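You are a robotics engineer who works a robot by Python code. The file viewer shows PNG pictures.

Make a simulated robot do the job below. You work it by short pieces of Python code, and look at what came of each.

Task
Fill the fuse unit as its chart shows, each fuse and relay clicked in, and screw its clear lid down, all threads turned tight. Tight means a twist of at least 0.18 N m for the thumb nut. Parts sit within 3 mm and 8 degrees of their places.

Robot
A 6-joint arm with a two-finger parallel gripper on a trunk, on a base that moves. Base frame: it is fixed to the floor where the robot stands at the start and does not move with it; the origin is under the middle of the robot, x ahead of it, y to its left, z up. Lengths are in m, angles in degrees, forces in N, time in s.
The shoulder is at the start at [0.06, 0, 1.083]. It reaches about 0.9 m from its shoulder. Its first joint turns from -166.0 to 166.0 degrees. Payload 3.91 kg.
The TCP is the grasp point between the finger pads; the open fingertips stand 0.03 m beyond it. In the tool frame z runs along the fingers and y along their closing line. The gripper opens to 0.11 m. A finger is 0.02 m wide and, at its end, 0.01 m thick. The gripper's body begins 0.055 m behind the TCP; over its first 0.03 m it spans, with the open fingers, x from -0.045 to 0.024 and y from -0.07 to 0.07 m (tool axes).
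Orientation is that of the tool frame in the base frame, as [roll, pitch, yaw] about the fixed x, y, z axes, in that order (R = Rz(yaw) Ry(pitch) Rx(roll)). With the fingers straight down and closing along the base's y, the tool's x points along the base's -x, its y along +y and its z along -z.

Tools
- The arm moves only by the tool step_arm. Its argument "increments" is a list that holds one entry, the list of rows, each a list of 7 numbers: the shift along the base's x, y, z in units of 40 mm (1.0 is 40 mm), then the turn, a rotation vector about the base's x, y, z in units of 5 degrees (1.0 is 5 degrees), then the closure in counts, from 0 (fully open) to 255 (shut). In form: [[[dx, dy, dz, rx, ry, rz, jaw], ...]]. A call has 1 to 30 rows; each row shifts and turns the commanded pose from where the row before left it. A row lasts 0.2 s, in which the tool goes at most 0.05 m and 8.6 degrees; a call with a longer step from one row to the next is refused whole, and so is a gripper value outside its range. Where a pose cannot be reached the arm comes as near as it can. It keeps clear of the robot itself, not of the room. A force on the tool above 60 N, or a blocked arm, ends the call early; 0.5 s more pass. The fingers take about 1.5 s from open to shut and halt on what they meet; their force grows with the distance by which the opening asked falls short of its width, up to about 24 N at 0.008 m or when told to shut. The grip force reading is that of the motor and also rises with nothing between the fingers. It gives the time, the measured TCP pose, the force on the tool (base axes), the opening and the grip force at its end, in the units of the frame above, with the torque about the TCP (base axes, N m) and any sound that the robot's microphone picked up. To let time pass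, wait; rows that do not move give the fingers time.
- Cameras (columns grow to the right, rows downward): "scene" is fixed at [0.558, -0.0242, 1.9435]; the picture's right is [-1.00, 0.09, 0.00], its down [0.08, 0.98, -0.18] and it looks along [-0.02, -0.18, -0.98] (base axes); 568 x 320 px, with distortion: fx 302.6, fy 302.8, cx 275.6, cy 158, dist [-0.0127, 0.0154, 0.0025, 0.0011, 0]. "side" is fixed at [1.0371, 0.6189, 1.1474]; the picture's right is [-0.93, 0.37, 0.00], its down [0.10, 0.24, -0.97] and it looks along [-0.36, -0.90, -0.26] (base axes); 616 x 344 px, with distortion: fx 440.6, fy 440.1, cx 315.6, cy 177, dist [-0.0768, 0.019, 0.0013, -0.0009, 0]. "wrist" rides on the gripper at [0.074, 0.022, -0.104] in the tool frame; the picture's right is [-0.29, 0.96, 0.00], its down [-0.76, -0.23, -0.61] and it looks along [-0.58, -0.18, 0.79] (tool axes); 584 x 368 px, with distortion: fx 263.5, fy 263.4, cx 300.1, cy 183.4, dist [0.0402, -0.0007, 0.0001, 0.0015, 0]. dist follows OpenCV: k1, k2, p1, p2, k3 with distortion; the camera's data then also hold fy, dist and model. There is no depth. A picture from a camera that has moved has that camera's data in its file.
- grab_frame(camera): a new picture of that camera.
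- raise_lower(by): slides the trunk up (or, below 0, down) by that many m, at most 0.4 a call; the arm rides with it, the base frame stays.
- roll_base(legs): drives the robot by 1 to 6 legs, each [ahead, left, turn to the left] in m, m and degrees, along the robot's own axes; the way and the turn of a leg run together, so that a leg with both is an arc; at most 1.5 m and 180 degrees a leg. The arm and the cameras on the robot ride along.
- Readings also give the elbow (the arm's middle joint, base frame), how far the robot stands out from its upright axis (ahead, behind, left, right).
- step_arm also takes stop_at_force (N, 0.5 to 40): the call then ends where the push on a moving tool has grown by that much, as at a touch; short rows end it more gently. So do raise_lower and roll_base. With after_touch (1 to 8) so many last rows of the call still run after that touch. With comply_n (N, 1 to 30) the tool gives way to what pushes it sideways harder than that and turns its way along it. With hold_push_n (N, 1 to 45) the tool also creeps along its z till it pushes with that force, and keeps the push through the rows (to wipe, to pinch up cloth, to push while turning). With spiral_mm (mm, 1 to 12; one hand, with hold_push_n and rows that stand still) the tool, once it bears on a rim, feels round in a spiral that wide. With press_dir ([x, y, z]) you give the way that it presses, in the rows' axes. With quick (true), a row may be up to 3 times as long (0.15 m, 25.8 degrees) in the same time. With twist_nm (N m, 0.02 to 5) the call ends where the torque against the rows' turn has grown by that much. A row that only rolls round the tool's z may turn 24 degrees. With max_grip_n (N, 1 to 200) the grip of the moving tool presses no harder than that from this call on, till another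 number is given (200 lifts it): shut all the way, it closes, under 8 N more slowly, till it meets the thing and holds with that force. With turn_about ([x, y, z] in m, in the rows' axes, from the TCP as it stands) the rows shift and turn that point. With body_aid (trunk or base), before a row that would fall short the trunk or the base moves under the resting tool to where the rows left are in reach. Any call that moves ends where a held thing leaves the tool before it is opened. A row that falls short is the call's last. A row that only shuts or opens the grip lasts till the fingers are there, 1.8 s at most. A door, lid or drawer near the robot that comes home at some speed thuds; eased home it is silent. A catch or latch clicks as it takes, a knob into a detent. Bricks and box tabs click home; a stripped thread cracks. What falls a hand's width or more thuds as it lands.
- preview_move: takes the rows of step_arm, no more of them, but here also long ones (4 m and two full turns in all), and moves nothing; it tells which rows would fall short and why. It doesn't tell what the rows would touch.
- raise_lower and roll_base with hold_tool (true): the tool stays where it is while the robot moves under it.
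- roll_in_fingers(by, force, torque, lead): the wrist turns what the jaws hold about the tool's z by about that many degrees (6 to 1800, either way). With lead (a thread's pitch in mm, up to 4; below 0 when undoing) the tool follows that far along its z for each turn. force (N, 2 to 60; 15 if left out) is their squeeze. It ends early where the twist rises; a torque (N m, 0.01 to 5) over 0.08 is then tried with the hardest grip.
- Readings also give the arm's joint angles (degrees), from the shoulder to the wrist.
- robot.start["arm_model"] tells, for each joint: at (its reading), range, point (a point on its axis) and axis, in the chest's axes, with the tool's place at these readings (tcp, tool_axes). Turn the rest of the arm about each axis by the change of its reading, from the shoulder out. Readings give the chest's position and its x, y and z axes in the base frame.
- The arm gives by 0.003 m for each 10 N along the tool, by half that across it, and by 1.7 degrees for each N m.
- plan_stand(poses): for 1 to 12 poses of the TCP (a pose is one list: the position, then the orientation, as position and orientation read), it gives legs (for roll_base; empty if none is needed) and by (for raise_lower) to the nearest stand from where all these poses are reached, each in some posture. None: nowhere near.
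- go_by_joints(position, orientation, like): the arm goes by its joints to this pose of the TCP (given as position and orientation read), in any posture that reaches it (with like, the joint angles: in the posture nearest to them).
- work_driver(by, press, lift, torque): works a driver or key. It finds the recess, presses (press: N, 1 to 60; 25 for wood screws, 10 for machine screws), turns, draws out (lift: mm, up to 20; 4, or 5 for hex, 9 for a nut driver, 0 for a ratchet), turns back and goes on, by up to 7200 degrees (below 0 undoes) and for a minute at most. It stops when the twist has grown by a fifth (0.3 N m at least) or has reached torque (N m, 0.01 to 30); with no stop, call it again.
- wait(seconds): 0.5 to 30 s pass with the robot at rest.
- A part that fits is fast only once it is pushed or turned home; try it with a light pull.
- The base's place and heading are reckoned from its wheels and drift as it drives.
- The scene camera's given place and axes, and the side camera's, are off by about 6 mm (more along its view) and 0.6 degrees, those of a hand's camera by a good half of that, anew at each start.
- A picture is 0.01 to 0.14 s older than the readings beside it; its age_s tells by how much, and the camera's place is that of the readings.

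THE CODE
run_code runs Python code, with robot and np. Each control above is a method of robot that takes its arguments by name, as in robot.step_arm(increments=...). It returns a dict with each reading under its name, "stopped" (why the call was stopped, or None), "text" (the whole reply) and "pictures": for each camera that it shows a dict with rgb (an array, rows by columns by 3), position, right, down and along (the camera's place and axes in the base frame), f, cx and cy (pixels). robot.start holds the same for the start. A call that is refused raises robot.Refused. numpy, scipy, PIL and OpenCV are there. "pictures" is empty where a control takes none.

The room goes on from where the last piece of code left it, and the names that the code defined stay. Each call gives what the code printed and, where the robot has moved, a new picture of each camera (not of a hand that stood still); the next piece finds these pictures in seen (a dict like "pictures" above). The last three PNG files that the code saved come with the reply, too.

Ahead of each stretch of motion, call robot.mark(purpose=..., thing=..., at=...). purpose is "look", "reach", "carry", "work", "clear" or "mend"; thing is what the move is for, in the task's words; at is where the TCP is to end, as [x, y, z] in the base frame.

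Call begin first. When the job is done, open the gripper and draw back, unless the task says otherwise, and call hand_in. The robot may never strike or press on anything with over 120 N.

Request:
begin()

```text
The code runs in /workdir/runs/start0.
time_s: 0.0
position: [0.0909, -0.4067, 1.1038]
orientation: [180.0, 0.0, -180.0]
wrist_force: [-0.2, -0.1, 0.1]
moment: [0.02, -0.03, 0.02]
width: 0.11
grasp_force: 0.0
joint angles: [85.5, 19.6, 0.0, 87.4, 0.0, 73.0, -85.5]
elbow: [0.0688, -0.0925, 1.4364]
trunk travel left (down, up): [-0.523, 0.067]
robot x, y, heading: [0.0044, 0.0005, 0.1]
stands out: [0.296, 0.296, 0.296, 0.476]
chest position: [-0.0004, -0.0, 1.0835]
chest axes: [[1.0, 0.0, 0.0002], [0.0, 1.0, 0.0004], [-0.0002, -0.0004, 1.0]]
at 0 s; pictures: scene, wrist, side
```

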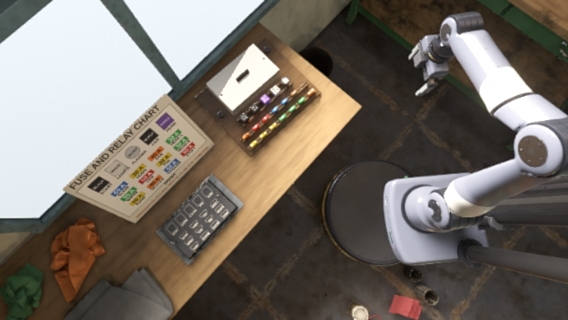

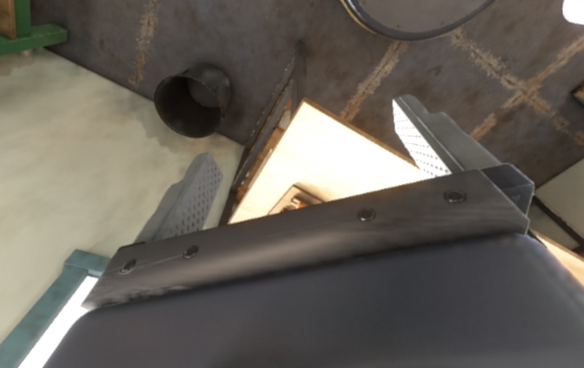

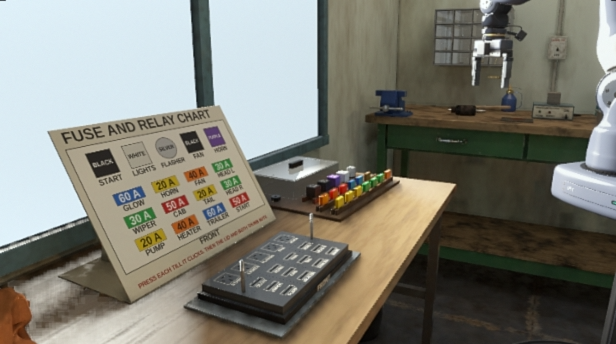

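```python
from PIL import Image
import cv2, json
print({k:(v if k!='pictures' else None) for k,v in robot.start.items()})
P=robot.start['pictures']
for k,v in P.items():
    print(k,{a:b for a,b in v.items() if a!='rgb'})
def up(img,box,s,name):
    x0,y0,x1,y1=box
    im=cv2.resize(img[y0:y1,x0:x1],None,fx=s,fy=s,interpolation=cv2.INTER_CUBIC)
    Image.fromarray(im).save(name)
up(P['side']['rgb'],(40,95,290,310),5,'a.png')
up(P['side']['rgb'],(170,140,420,344),5,'b.png')
up(P['scene']['rgb'],(130,20,370,280),5,'c.png')
```

```text
{'stopped': None, 'text': 'time_s: 0.0\nposition: [0.0909, -0.4067, 1.1038]\norientation: [180.0, 0.0, -180.0]\nwrist_force: [-0.2, -0.1, 0.1]\nmoment: [0.02, -0.03, 0.02]\nwidth: 0.11\ngrasp_force: 0.0\njoint angles: [85.5, 19.6, 0.0, 87.4, 0.0, 73.0, -85.5]\nelbow: [0.0688, -0.0925, 1.4364]\ntrunk travel left (down, up): [-0.523, 0.067]\nrobot x, y, heading: [0.0044, 0.0005, 0.1]\nstands out: [0.296, 0.296, 0.296, 0.476]\nchest position: [-0.0004, -0.0, 1.0835]\nchest axes: [[1.0, 0.0, 0.0002], [0.0, 1.0, 0.0004], [-0.0002, -0.0004, 1.0]]', 'time_s': 0.0, 'position': [0.0909, -0.4067, 1.1038], 'orientation': [180.0, 0.0, -180.0], 'wrist_force': [-0.2, -0.1, 0.1], 'moment': [0.02, -0.03, 0.02], 'width': 0.11, 'grasp_force': 0.0, 'joint angles': [85.5, 19.6, 0.0, 87.4, 0.0, 73.0, -85.5], 'elbow': [0.0688, -0.0925, 1.4364], 'trunk travel left (down, up)': [-0.523, 0.067], 'robot x, y, heading': [0.0044, 0.0005, 0.1], 'stands out': [0.296, 0.296, 0.296, 0.476], 'chest position': [-0.0004, -0.0, 1.0835], 'chest axes': [[1.0, 0.0, 0.0002], [0.0, 1.0, 0.0004], [-0.0002, -0.0004, 1.0]], 'pictures': None, 'arm_model': {'at': [85.49, 19.64, 0.0, 87.39, 0.0, 72.97, -85.49], 'range': [[-164.0, 164.0], [-84.0, 118.0], [0.0, 0.0], [2.0, 152.0], [-164.0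, 164.0], [-115.0, 115.0], [-172.0, 172.0]], 'point': [[0.0602, 0.0003, -0.1655], [0.0602, 0.0004, 0.0001], [0.0632, -0.0361, 0.103], [0.0677, -0.0933, 0.3531], [0.0751, -0.187, 0.2929], [0.0923, -0.4048, 0.2261], [0.0923, -0.4049, 0.1561]], 'axis': [[-0.0002, -0.0004, -1.0], [0.9969, 0.0787, -0.0003], [0.0, 0.0, 0.0], [0.9969, 0.0787, -0.0003], [0.0751, -0.9533, -0.2926], [0.9969, 0.0787, -0.0003], [-0.0003, -0.0003, -1.0]], 'slides': [False, False, False, False, False, False, False], 'tcp': [0.0922, -0.4049, 0.0211], 'tool_axes': [[-1.0, -0.0001, 0.0003], [-0.0001, 1.0, -0.0003], [-0.0003, -0.0003, -1.0]]}}
scene {'position': array([ 0.558 , -0.0242,  1.9435]), 'right': array([-0.9964,  0.0852,  0.    ]), 'down': array([ 0.0838,  0.9798, -0.1818]), 'along': array([-0.0155, -0.1812, -0.9833]), 'f': 302.6, 'cx': 275.6, 'cy': 158.0, 'fy': 302.8, 'dist': array([-0.0127,  0.0154,  0.0025,  0.0011,  0.    ]), 'model': 'radial', 'age_s': 0.04}
wrist {'position': array([ 0.0183, -0.3835,  1.207 ]), 'right': array([ 2.895e-01,  9.572e-01, -7.000e-04]), 'down': array([ 0.7603, -0.2295,  0.6077]), 'along': array([ 0.5816, -0.1765, -0.7941]), 'f': 263.5, 'cx': 300.1, 'cy': 183.4, 'fy': 263.4, 'dist': array([ 0.0402, -0.0007,  0.0001,  0.0015,  0.    ]), 'model': 'radial', 'age_s': 0.032}
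side {'position': array([1.0371, 0.6189, 1.1474]), 'right': array([-0.9292,  0.3696,  0.    ]), 'down': array([ 0.0966,  0.2429, -0.9652]), 'along': array([-0.3568, -0.8969, -0.2614]), 'f': 440.6, 'cx': 315.6, 'cy': 177.0, 'fy': 440.1, 'dist': array([-0.0768,  0.019 ,  0.0013, -0.0009,  0.    ]), 'model': 'radial', 'age_s': 0.027}
at 0 s; pictures: a.png, b.png, c.png
```

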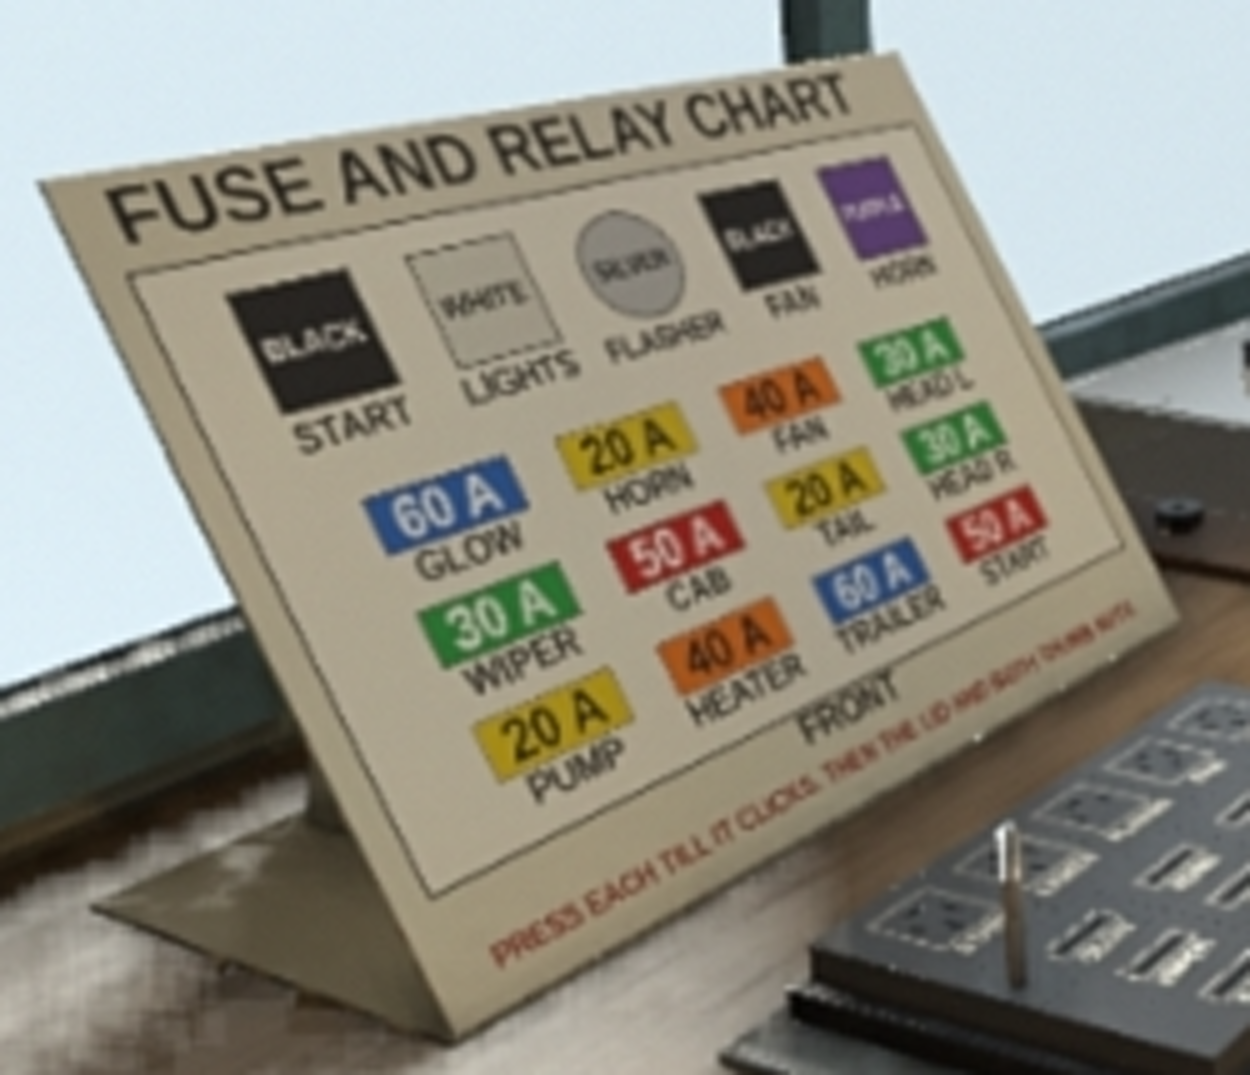

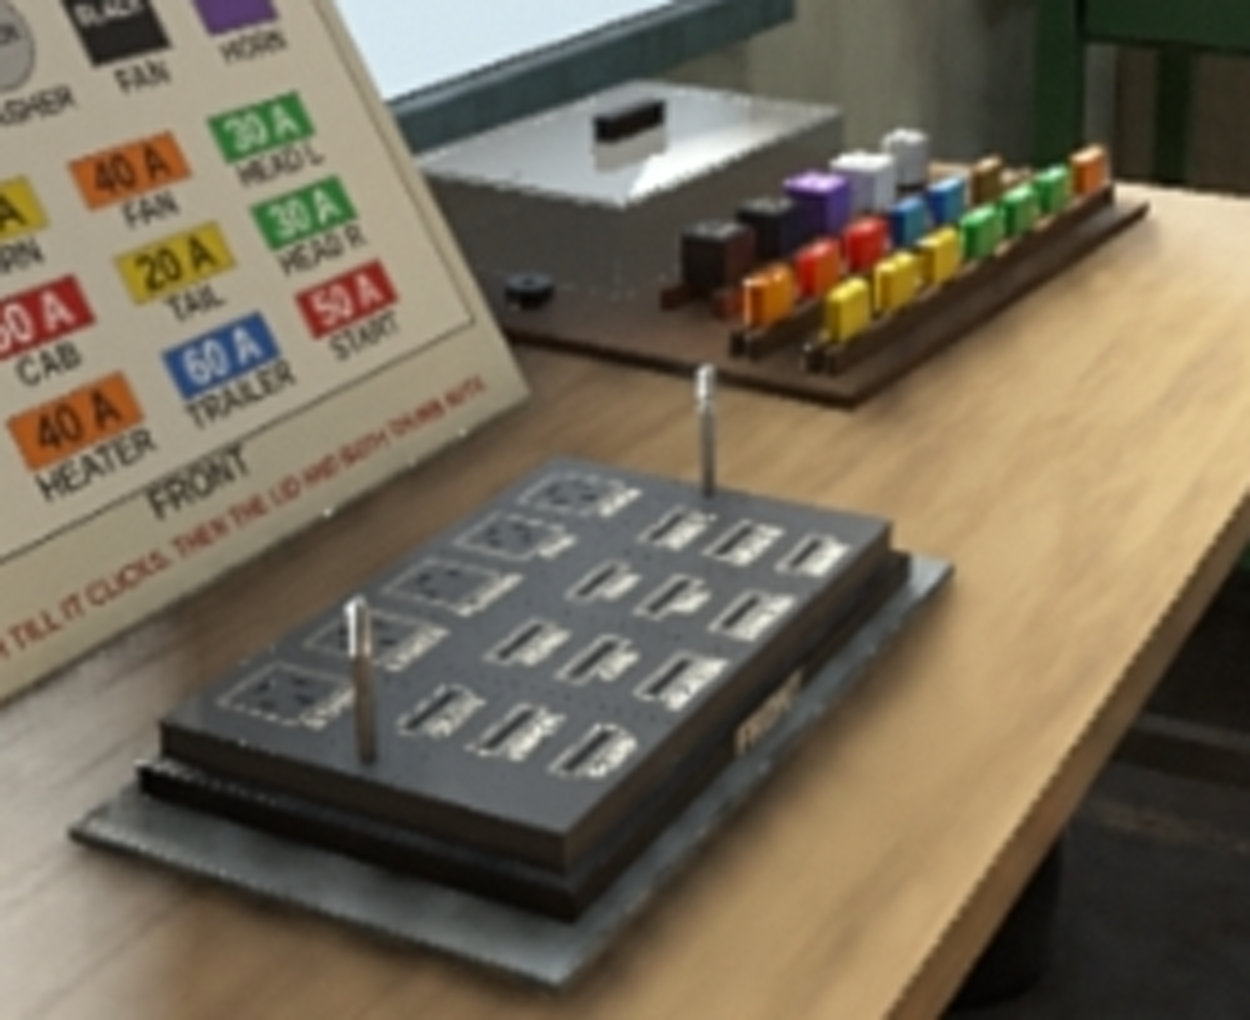

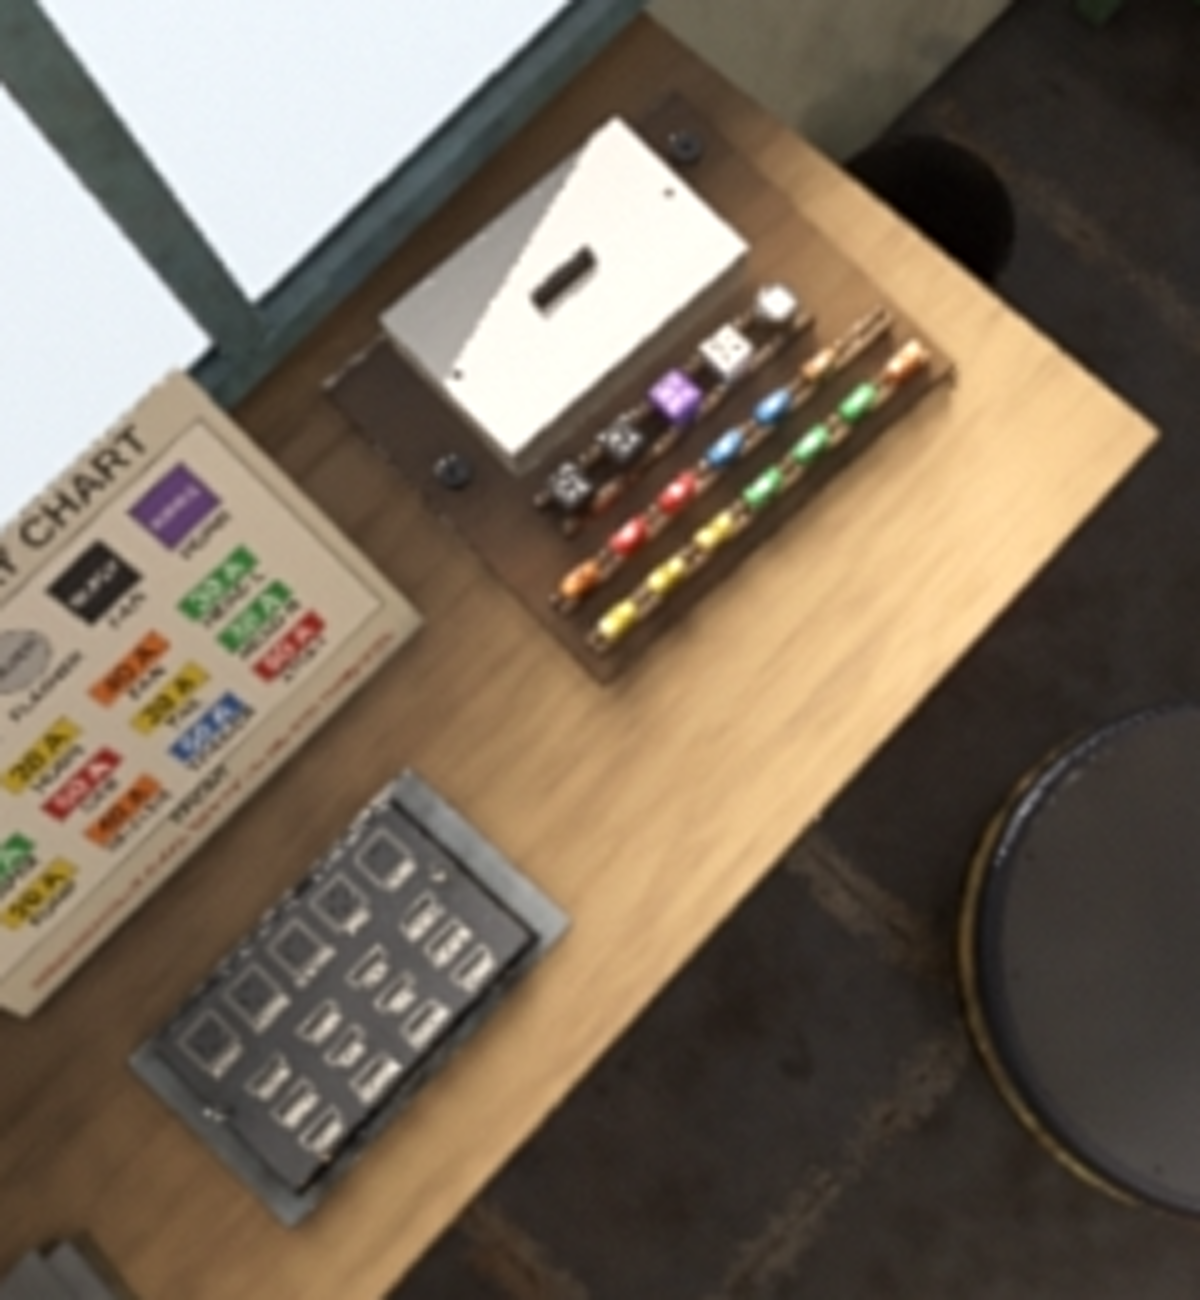

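```python
from scipy.spatial.transform import Rotation as Rot
from scipy.optimize import least_squares
np.set_printoptions(precision=4,suppress=True,linewidth=150)
def Kd(c): return np.array([[c['f'],0,c['cx']],[0,c.get('fy',c['f']),c['cy']],[0,0,1.]]),np.array(c['dist'],float)
def Rc(c):
    M=np.array([c['right'],c['down'],c['along']],float)
    u,s,vt=np.linalg.svd(M); return u@vt
def ray(c,uv):
    K,d=Kd(c)
    p=cv2.undistortPoints(np.array(uv,float).reshape(-1,1,2),K,d).reshape(-1,2)
    r=np.c_[p,np.ones(len(p))]@Rc(c)
    r/=np.linalg.norm(r,axis=1)[:,None]
    return r[0] if np.ndim(uv)==1 else r
def proj(c,X):
    K,d=Kd(c); X=np.array(X,float)
    Y=(X.reshape(-1,3)-c['position'])@Rc(c).T
    p=cv2.projectPoints(Y,np.zeros(3),np.zeros(3),K,d)[0].reshape(-1,2)
    return p[0] if X.ndim==1 else p
def onz(c,uv,z):
    r=ray(c,uv); o=np.array(c['position'])
    if r.ndim==1: return o+r*(z-o[2])/r[2]
    return o+r*((z-o[2])/r[:,2])[:,None]
def tri(obs):
    A=np.zeros((3,3));b=np.zeros(3)
    for c,uv in obs:
        r=ray(c,uv);M=np.eye(3)-np.outer(r,r);A+=M;b+=M@c['position']
    X=np.linalg.solve(A,b)
    return X,[np.round(proj(c,X)-uv,1) for c,uv in obs]
sc=lambda x,y:np.array([130+(x+.5)/5-.5,20+(y+.5)/5-.5])
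sd=lambda x,y:np.array([170+(x+.5)/5-.5,140+(y+.5)/5-.5])
pts={'plate FL':((292,1226),(556,985)),'plate FR':((571,919),(953,567)),'plate BL':((129,1060),(70,833)),
'stud L top':((209,1115),(357,600)),'stud R top':((436,875),(706,367)),
'top FL':((300,1189),(565,828)),'top FR':((535,937),(891,520)),
'relay1':((208,1040),(283,692)),'relay5':((383,855),(575,493)),
'tray FL':((603,680),(852,402)),'tray FR':((956,375),(1148,203)),
'lid FL':((512,455),(625,207)),'lid FR':((749,245),(843,108)),'lid BR':((615,117),(650,82)),
'handle':((563,277),(630,108)),'nutL':((452,470),(529,283)),
'purple':((675,393),(818,180)),'white':((726,347),(863,158)),'silver':((776,299),(905,135)),'black1':((571,483),(717,227)),
'yel1':((617,621),(848,286)),'or2':((907,356),(1089,152)),'tablecorner':((1161,432),(1430,218))}
for k,(a,b) in pts.items():
    print(k,*tri([(P['scene'],sc(*a)),(P['side'],sd(*b))]))
```

```text
plate FL [0.8923 0.1296 0.7882] [array([-0., -0.]), array([0.1, 0. ])]
plate FR [ 0.6724 -0.0725  0.7858] [array([0.6, 0.3]), array([-1.3, -0.2])]
plate BL [1.008  0.002  0.7874] [array([0.5, 0.1]), array([-1.1, -0.3])]
stud L top [0.9234 0.0415 0.8676] [array([0.1, 0. ]), array([-0.3, -0.1])]
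stud R top [ 0.7586 -0.1087  0.8667] [array([0.3, 0.1]), array([-0.6, -0.1])]
top FL [0.8787 0.1006 0.8164] [array([-0.4, -0.1]), array([1. , 0.2])]
top FR [ 0.7002 -0.0624  0.8135] [array([-0.3, -0.1]), array([0.7, 0.1])]
relay1 [ 0.9393 -0.0079  0.8168] [array([0.4, 0.1]), array([-0.8, -0.2])]
relay5 [ 0.8056 -0.1304  0.8149] [array([0.7, 0.2]), array([-1.4, -0.3])]
tray FL [ 0.6338 -0.2534  0.785 ] [array([1. , 0.5]), array([-1.9, -0.3])]
tray FR [ 0.3329 -0.4779  0.7914] [array([0.8, 0.5]), array([-1.3, -0.1])]
lid FL [ 0.6864 -0.4229  0.8407] [array([1.2, 0.5]), array([-1.9, -0.5])]
lid FR [ 0.4913 -0.5787  0.8426] [array([1.1, 0.5]), array([-1.5, -0.3])]
lid BR [ 0.5824 -0.6931  0.8449] [array([2.6, 1.2]), array([-3.4, -0.9])]
handle [ 0.637  -0.5558  0.8603] [array([1.2, 0.5]), array([-1.6, -0.4])]
nutL [ 0.7381 -0.4277  0.8043] [array([1.4, 0.5]), array([-2.1, -0.6])]
purple [ 0.5585 -0.4654  0.8317] [array([1.2, 0.5]), array([-1.8, -0.4])]
white [ 0.5155 -0.4993  0.8323] [array([1.3, 0.6]), array([-1.9, -0.4])]
silver [ 0.4724 -0.5346  0.8341] [array([1.5, 0.7]), array([-2.1, -0.4])]
black1 [ 0.644  -0.3999  0.8314] [array([1.1, 0.5]), array([-1.8, -0.4])]
yel1 [ 0.6183 -0.2898  0.8285] [array([0.7, 0.3]), array([-1.2, -0.2])]
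or2 [ 0.3749 -0.4822  0.8264] [array([1.2, 0.6]), array([-1.8, -0.2])]
tablecorner [ 0.1699 -0.4186  0.7803] [array([1.2, 0.7]), array([-1.9, -0.1])]
at 0 s; pictures: none, as the robot has not moved
```

```python
def gam(img,g=0.55): return (255*(img/255.)**g).astype(np.uint8)
up(gam(P['side']['rgb']),(330,130,616,344),4,'a.png')
up(gam(P['scene']['rgb'],0.7),(0,0,568,320),2.5,'b.png')
up(gam(P['wrist']['rgb'],0.7),(120,0,480,240),3.5,'c.png')
S=P['scene']
e=onz(S,[sc(1161,432),sc(385,1298),sc(645,15)],0.781);print(e)
print('nutR',onz(S,sc(684,145),0.803))
d=e[1]-e[0];d/=np.linalg.norm(d);print(d,np.degrees(np.arctan2(d[1],d[0])))
```

```text
[[ 0.1745 -0.4218  0.781 ]
 [ 0.8283  0.1863  0.781 ]
 [ 0.5622 -0.832   0.781 ]]
nutR [ 0.5389 -0.6946  0.803 ]
[0.7322 0.6811 0.    ] 42.92754211567183
at 0 s; pictures: a.png, b.png, c.png
```

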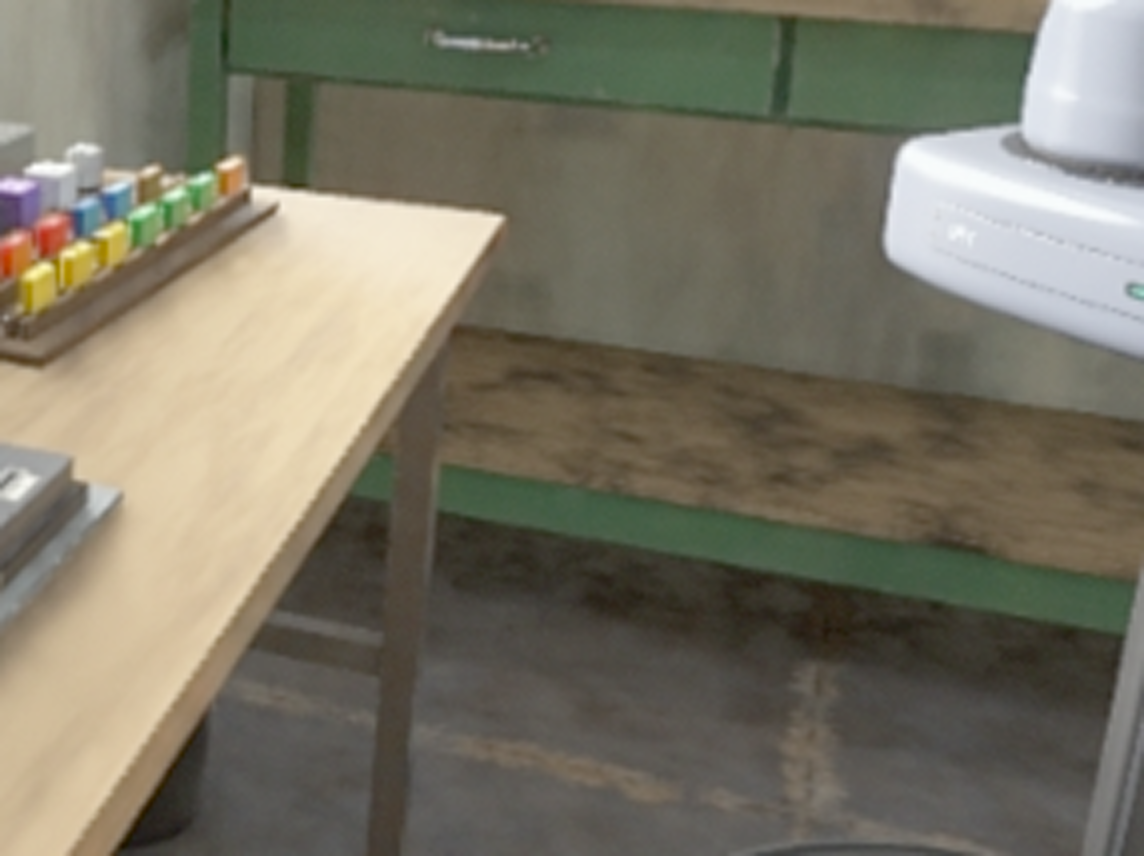

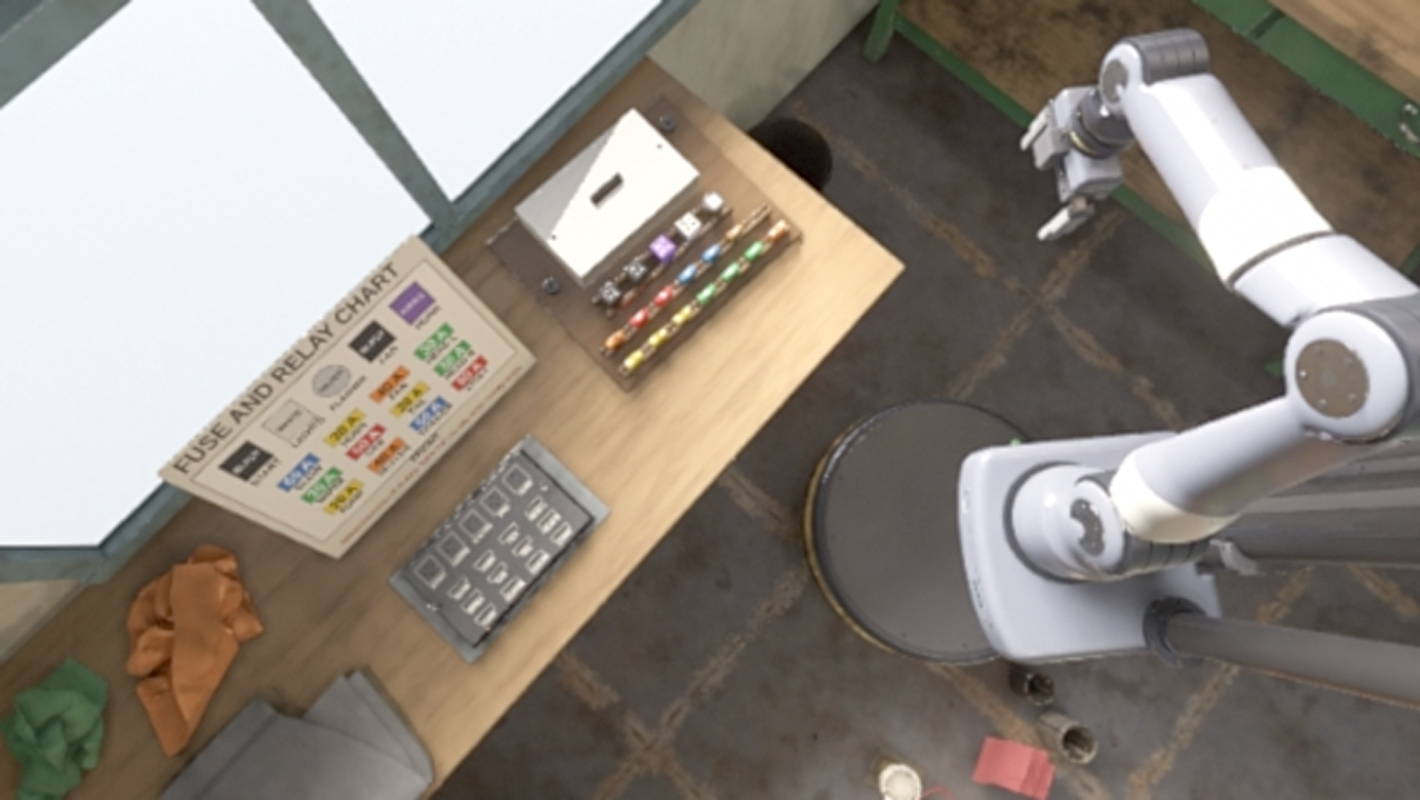

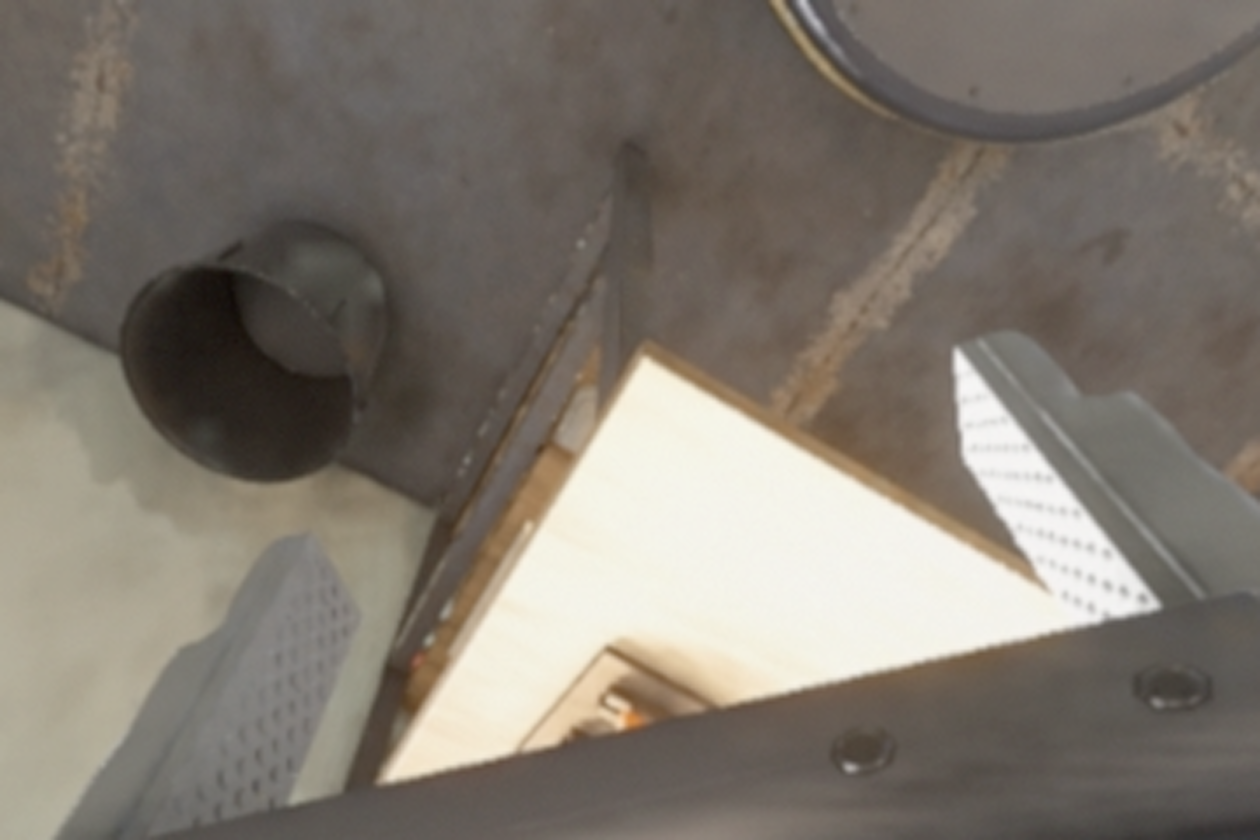

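```python
W=P['wrist'];D=P['side']
U=np.array([0.7322,0.6811,0]);N=np.array([0.6811,-0.7322,0])
def ad(X): X=np.array(X);return np.round([X@U,X@N,X[2]],3)
print('leg foot',ad(onz(W,np.array([120+632/3.5,150/3.5]),0)))
for z in (0.8,0.85,0.9):
    print(z,onz(S,np.array([[962,465],[960,530],[975,600],[1003,652]])/2.5,z))
print(tri([(S,np.array([966,458])/2.5),(D,np.array([330+905/4,130+145/4]))]))
print('chart',[ad(onz(S,np.array(p)/2.5,0.782)) for p in [(535,362),(337,557)]], ad(tri([(S,np.array([160,472])/2.5),(D,np.array([40+39/5,95+182/5]))])[0]))
# arm kinematics
AM=robot.start['arm_model']
def pose(p,yaw): return list(p)+[180,0,yaw]
poses=[pose([0.539,-0.695,0.83],43),pose([0.939,-0.008,0.86],43),pose([0.923,0.0415,0.90],43),pose([0.375,-0.482,0.84],43),pose([0.637,-0.556,0.95],43)]
print(robot.plan_stand(poses=poses))
```

```text
leg foot [-0.144  0.469  0.   ]
0.8 [[ 0.1381 -0.093   0.8   ]
 [ 0.1557  0.0024  0.8   ]
 [ 0.1491  0.104   0.8   ]
 [ 0.12    0.1794  0.8   ]]
0.85 [[ 0.1564 -0.09    0.85  ]
 [ 0.1733  0.0013  0.85  ]
 [ 0.1669  0.0984  0.85  ]
 [ 0.1391  0.1705  0.85  ]]
0.9 [[ 0.1748 -0.087   0.9   ]
 [ 0.1909  0.0001  0.9   ]
 [ 0.1848  0.0928  0.9   ]
 [ 0.1583  0.1616  0.9   ]]
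(array([ 0.1629, -0.0874,  0.9079]), [array([2.6, 2.2]), array([-5.2,  0.3])])
chart [array([0.357, 0.757, 0.782]), array([0.772, 0.769, 0.782])] [0.76  0.915 1.042]
{'stopped': None, 'text': 'legs: [[0.375, -0.075, 0.0]]\nby: 0.0', 'legs': [[0.375, -0.075, 0.0]], 'by': 0.0, 'pictures': {}}
at 0 s; pictures: scene, wrist, side
```

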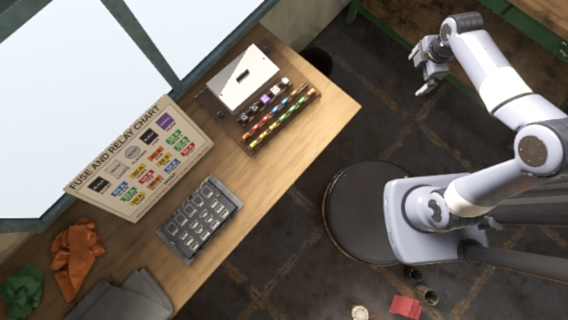

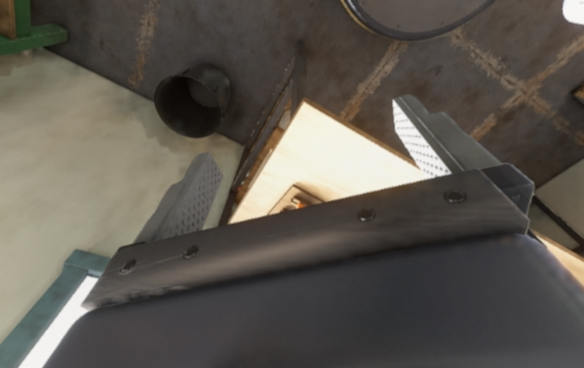

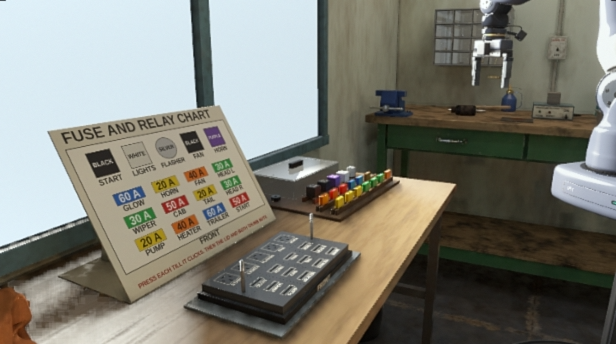

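```python
tgt=0.18*U+0.205*N
d=tgt[:2]-np.array([0.0044,0.0005]); th=np.radians(-47.1)
V=np.array([[np.sin(th)/th,-(1-np.cos(th))/th],[(1-np.cos(th))/th,np.sin(th)/th]])
leg=np.linalg.solve(V,d);print(tgt,leg)
endtcp=tgt+Rot.from_euler('z',th).apply([0.0865,-0.407,0])+[0,0,1.104]
robot.mark(purpose='reach',thing='fuses and relays in the tray',at=endtcp.tolist())
r=robot.roll_base(legs=[[float(leg[0]),float(leg[1]),-47.1]])
print(r['text'])
```

```text
[ 0.2714 -0.0275  0.    ] [0.2633 0.0833]
time_s: 2.6
position: [0.0306, -0.3715, 1.1031]
orientation: [179.9, 0.0, 132.8]
wrist_force: [-0.4, 0.3, -0.2]
moment: [-0.01, 0.02, -0.01]
width: 0.11
grasp_force: 0.0
joint angles: [85.5, 19.7, 0.0, 87.4, 0.0, 73.0, -85.5]
elbow: [0.2458, -0.1401, 1.4377]
trunk travel left (down, up): [-0.523, 0.067]
robot x, y, heading: [0.2674, -0.0285, -47.2]
stands out: [0.296, 0.296, 0.296, 0.476]
chest position: [0.2647, -0.0288, 1.082]
chest axes: [[0.6795, -0.7336, 0.0005], [0.7336, 0.6795, 0.0004], [-0.0006, 0.0, 1.0]]
at 3 s; pictures: scene, wrist, side
```

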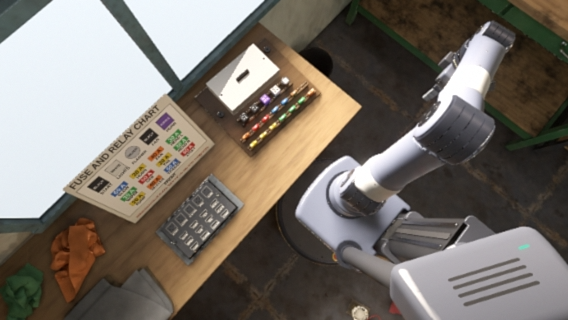

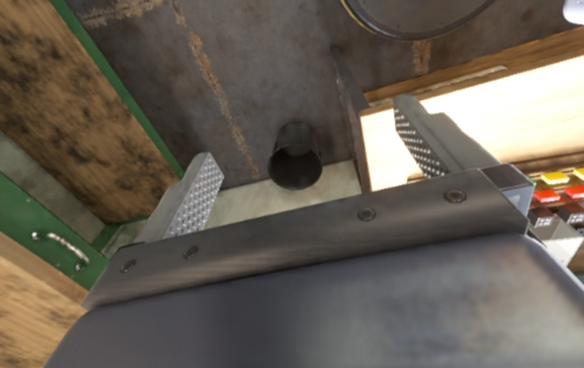

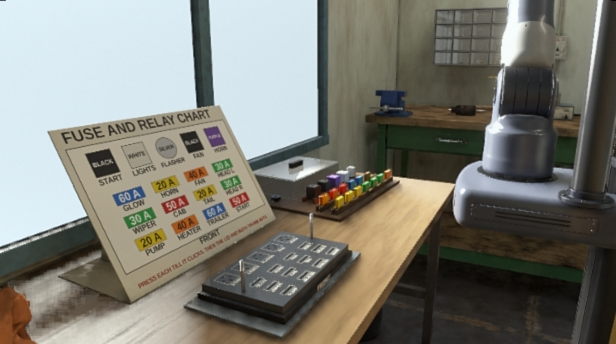

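```python
from scipy.spatial.transform import Slerp
from scipy.interpolate import CubicSpline
import pickle
class St: pass
st=St(); st.r=r; st.jaw=0; st.log=[]
def Rof(o): return Rot.from_euler('xyz',o,degrees=True)
def Ryaw(y): return Rof([180,0,y])
st.p=np.array(r['position']); st.R=Rof(r['orientation'])   # commanded pose estimate
def cnt(w): return float(np.clip(255*(1-w/0.11),0,255))
def brief(r):
    print('t',r['time_s'],'pos',r['position'],'ori',r['orientation'],'F',r['wrist_force'],'M',r['moment'],'w',r['width'],'g',r['grasp_force'],'stop',r['stopped'], '| cmd-meas mm',np.round((st.p-r['position'])*1e3,1))
    known=('time_s','position','orientation','wrist_force','moment','width','grasp_force','joint angles','elbow','trunk travel','robot x','stands out','chest')
    for l in r['text'].split('\n'):
        if not l.startswith(known): print('   >>',l)
def plan(wps,R1=None,jaw=None,vmax=0.045,wmax=8.0,nmin=2,jawspan=(0,1),rotspan=(0,1),blend=0.03,p0=None):
    pts=[np.array(st.p if p0 is None else p0)]+[np.array(w,float) for w in wps]
    # round corners
    Q=[pts[0]]
    for i in range(1,len(pts)-1):
        a,b,c=pts[i-1],pts[i],pts[i+1]
        la,lc=np.linalg.norm(b-a),np.linalg.norm(c-b)
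        k=min(blend,la*0.5,lc*0.5)
        A=b+(a-b)/max(la,1e-9)*k;C=b+(c-b)/max(lc,1e-9)*k
        for t in np.linspace(0,1,12): Q.append((1-t)**2*A+2*t*(1-t)*b+t*t*C)
    Q.append(pts[-1]);Q=np.array(Q)
    s=np.r_[0,np.cumsum(np.linalg.norm(np.diff(Q,axis=0),axis=1))];L=s[-1]
    R0=st.R;R1=R0 if R1 is None else R1
    rv=(R1*R0.inv()).as_rotvec(degrees=True);ang=np.linalg.norm(rv)
    n=nmin
    while True:
        t=(np.arange(n)+.5)/n
        v=np.minimum(1,np.minimum(t*n,(1-t)*n)/2.5+0.05)
        f=np.r_[0,np.cumsum(v)]/v.sum()
        fr=np.clip((f-rotspan[0])/(rotspan[1]-rotspan[0]),0,1)
        if np.diff(f).max()*L<=vmax and np.diff(fr).max()*ang<=wmax: break
        n+=1
    X=np.array([np.interp(f*L,s,Q[:,k]) for k in range(3)]).T
    j1=st.jaw if jaw is None else jaw
    fj=np.clip((f-jawspan[0])/(jawspan[1]-jawspan[0]),0,1)
    rows=[list((X[i+1]-X[i])/0.04)+list(rv*(fr[i+1]-fr[i])/5)+[st.jaw+(j1-st.jaw)*fj[i+1]] for i in range(n)]
    return [[float(x) for x in row] for row in rows]
def send(rows,quiet=False,resync=False,**kw):
    r=robot.step_arm(increments=[rows],**kw)
    for row in rows:
        st.p=st.p+np.array(row[:3])*0.04; st.R=Rot.from_rotvec(np.array(row[3:6])*5,degrees=True)*st.R
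    st.jaw=rows[-1][6]; st.r=r
    if not quiet: brief(r)
    if r['stopped'] or resync:
        st.p=np.array(r['position']); st.R=Rof(r['orientation'])
    st.log.append({k:v for k,v in r.items() if k!='pictures'})
    return r
def go(wps,R1=None,jaw=None,kw={},quiet=False,**k):
    rows=plan(wps,R1,jaw,**k)
    assert len(rows)<=30,len(rows)
    return send(rows,quiet=quiet,**kw)
shots={}
def shot(name,cam='wrist'):
    g=robot.grab_frame(camera=cam)
    c=dict(g['pictures'][cam]); c['tp']=np.array(st.r['position']); c['to']=np.array(st.r['orientation']); c['w']=st.r['width']
    shots[name]=c; return c
def big(c,name,s=2.5,box=None,g=1):
    img=c['rgb']
    if g!=1: img=gam(img,g)
    if box is None: box=(0,0,img.shape[1],img.shape[0])
    up(img,box,s,name)
p1=np.array([0.46,-0.48,0.99])
robot.mark(purpose='reach',thing='black relay',at=[0.644,-0.40,0.85])
rows=plan([[0.22,-0.47,1.06],p1],Ryaw(195),cnt(0.08),blend=0.12)
print(len(rows),robot.preview_move(increments=[rows])['text'])
r=send(rows)
print(r['pictures'].keys())
c=shot('A');big(c,'a.png')
print({k:v for k,v in c.items() if k!='rgb'})
```

```text
13 every row is in reach
t 6.3 pos [0.4593, -0.4814, 0.9929] ori [179.9, 0.0, -164.7] F [0.0, 0.6, 0.7] M [-0.01, 0.04, -0.01] w 0.0796 g 0.0 stop None | cmd-meas mm [ 0.7  1.4 -2.9]
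   >> joints allow a turn about the tool's z of: [250.0, -80.0]
dict_keys([])
{'position': array([ 0.3818, -0.4806,  1.0978]), 'right': array([0.0302, 0.9996, 0.0027]), 'down': array([ 0.794 , -0.0257,  0.6073]), 'along': array([ 0.6071, -0.0161, -0.7945]), 'f': 263.5, 'cx': 300.1, 'cy': 183.4, 'fy': 263.4, 'dist': array([ 0.0402, -0.0007,  0.0001,  0.0015,  0.    ]), 'model': 'radial', 'age_s': 0.03, 'tp': array([ 0.4593, -0.4814,  0.9929]), 'to': array([ 179.9,    0. , -164.7]), 'w': 0.0796}
at 6 s; pictures: scene, wrist, side, a.png
```

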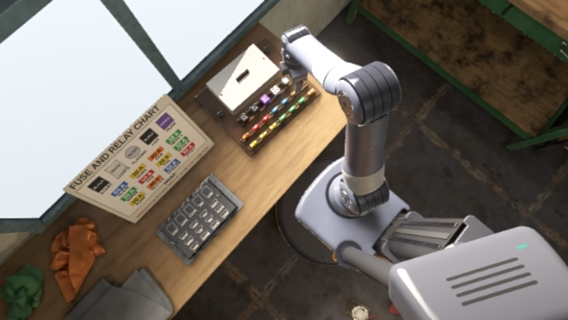

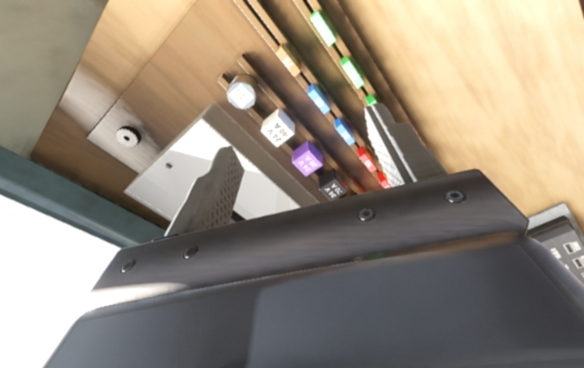

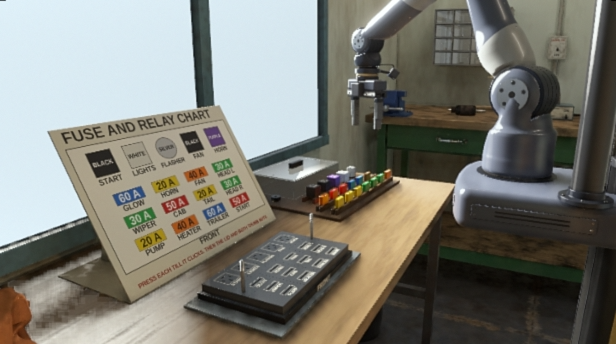

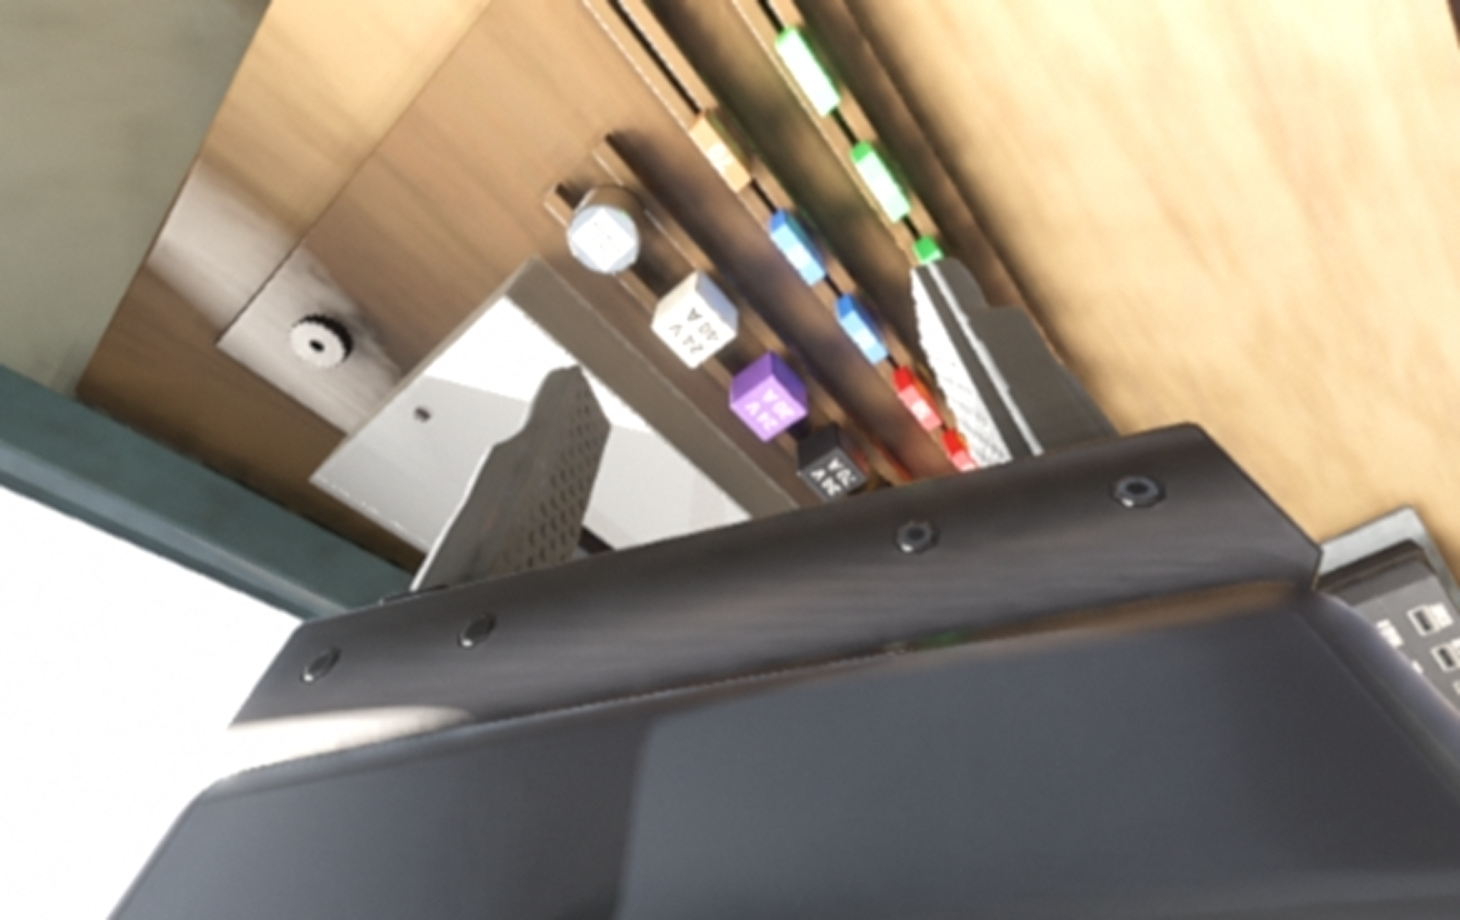

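```python
def mount(c,tp,to):
    R=Rof(to).as_matrix()
    return R.T@(c['position']-np.array(tp)), Rc(c)@R
print(mount(W,robot.start['position'],robot.start['orientation']))
print(mount(c,c['tp'],c['to']))
r=go([[0.555,-0.425,0.935]],Ryaw(218.3),cnt(0.06))
c=shot('B');big(c,'a.png');print(mount(c,c['tp'],c['to']),c['position'])
r=go([[0.644,-0.400,0.905]],Ryaw(218.3),cnt(0.05))
c=shot('C');big(c,'b.png');print(mount(c,c['tp'],c['to']),c['position'])
```

```text
(array([ 0.0726,  0.0232, -0.1032]), array([[-0.2895,  0.9572,  0.0007],
       [-0.7603, -0.2295, -0.6077],
       [-0.5816, -0.1765,  0.7941]]))
(array([ 0.0745,  0.0214, -0.1049]), array([[-0.2929,  0.9561, -0.0011],
       [-0.7591, -0.2332, -0.6077],
       [-0.5813, -0.1772,  0.7942]]))
t 8.2 pos [0.5556, -0.4248, 0.9353] ori [179.8, -0.1, -141.4] F [0.2, 0.0, -1.1] M [0.0, 0.01, -0.01] w 0.0598 g 0.0 stop None | cmd-meas mm [-0.6 -0.2 -0.3]
   >> joints allow a turn about the tool's z of: [260.0, -80.0]
(array([ 0.0756,  0.0237, -0.1044]), array([[-0.294 ,  0.9558,  0.0021],
       [-0.7587, -0.232 , -0.6087],
       [-0.5813, -0.1805,  0.7934]])) [ 0.4821 -0.4536  1.0399]
t 9.8 pos [0.6442, -0.3991, 0.9065] ori [-179.9, 0.0, -141.4] F [-0.1, 1.0, -0.4] M [-0.01, 0.02, -0.03] w 0.0495 g 0.1 stop None | cmd-meas mm [-0.2 -0.9 -1.5]
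   >> joints allow a turn about the tool's z of: [250.0, -90.0]
(array([ 0.0744,  0.022 , -0.1044]), array([[-0.2903,  0.9569, -0.0021],
       [-0.7589, -0.2316, -0.6086],
       [-0.5829, -0.1751,  0.7935]])) [ 0.5722 -0.4282  1.0109]
at 10 s; pictures: scene, wrist, side, a.png, b.png
```

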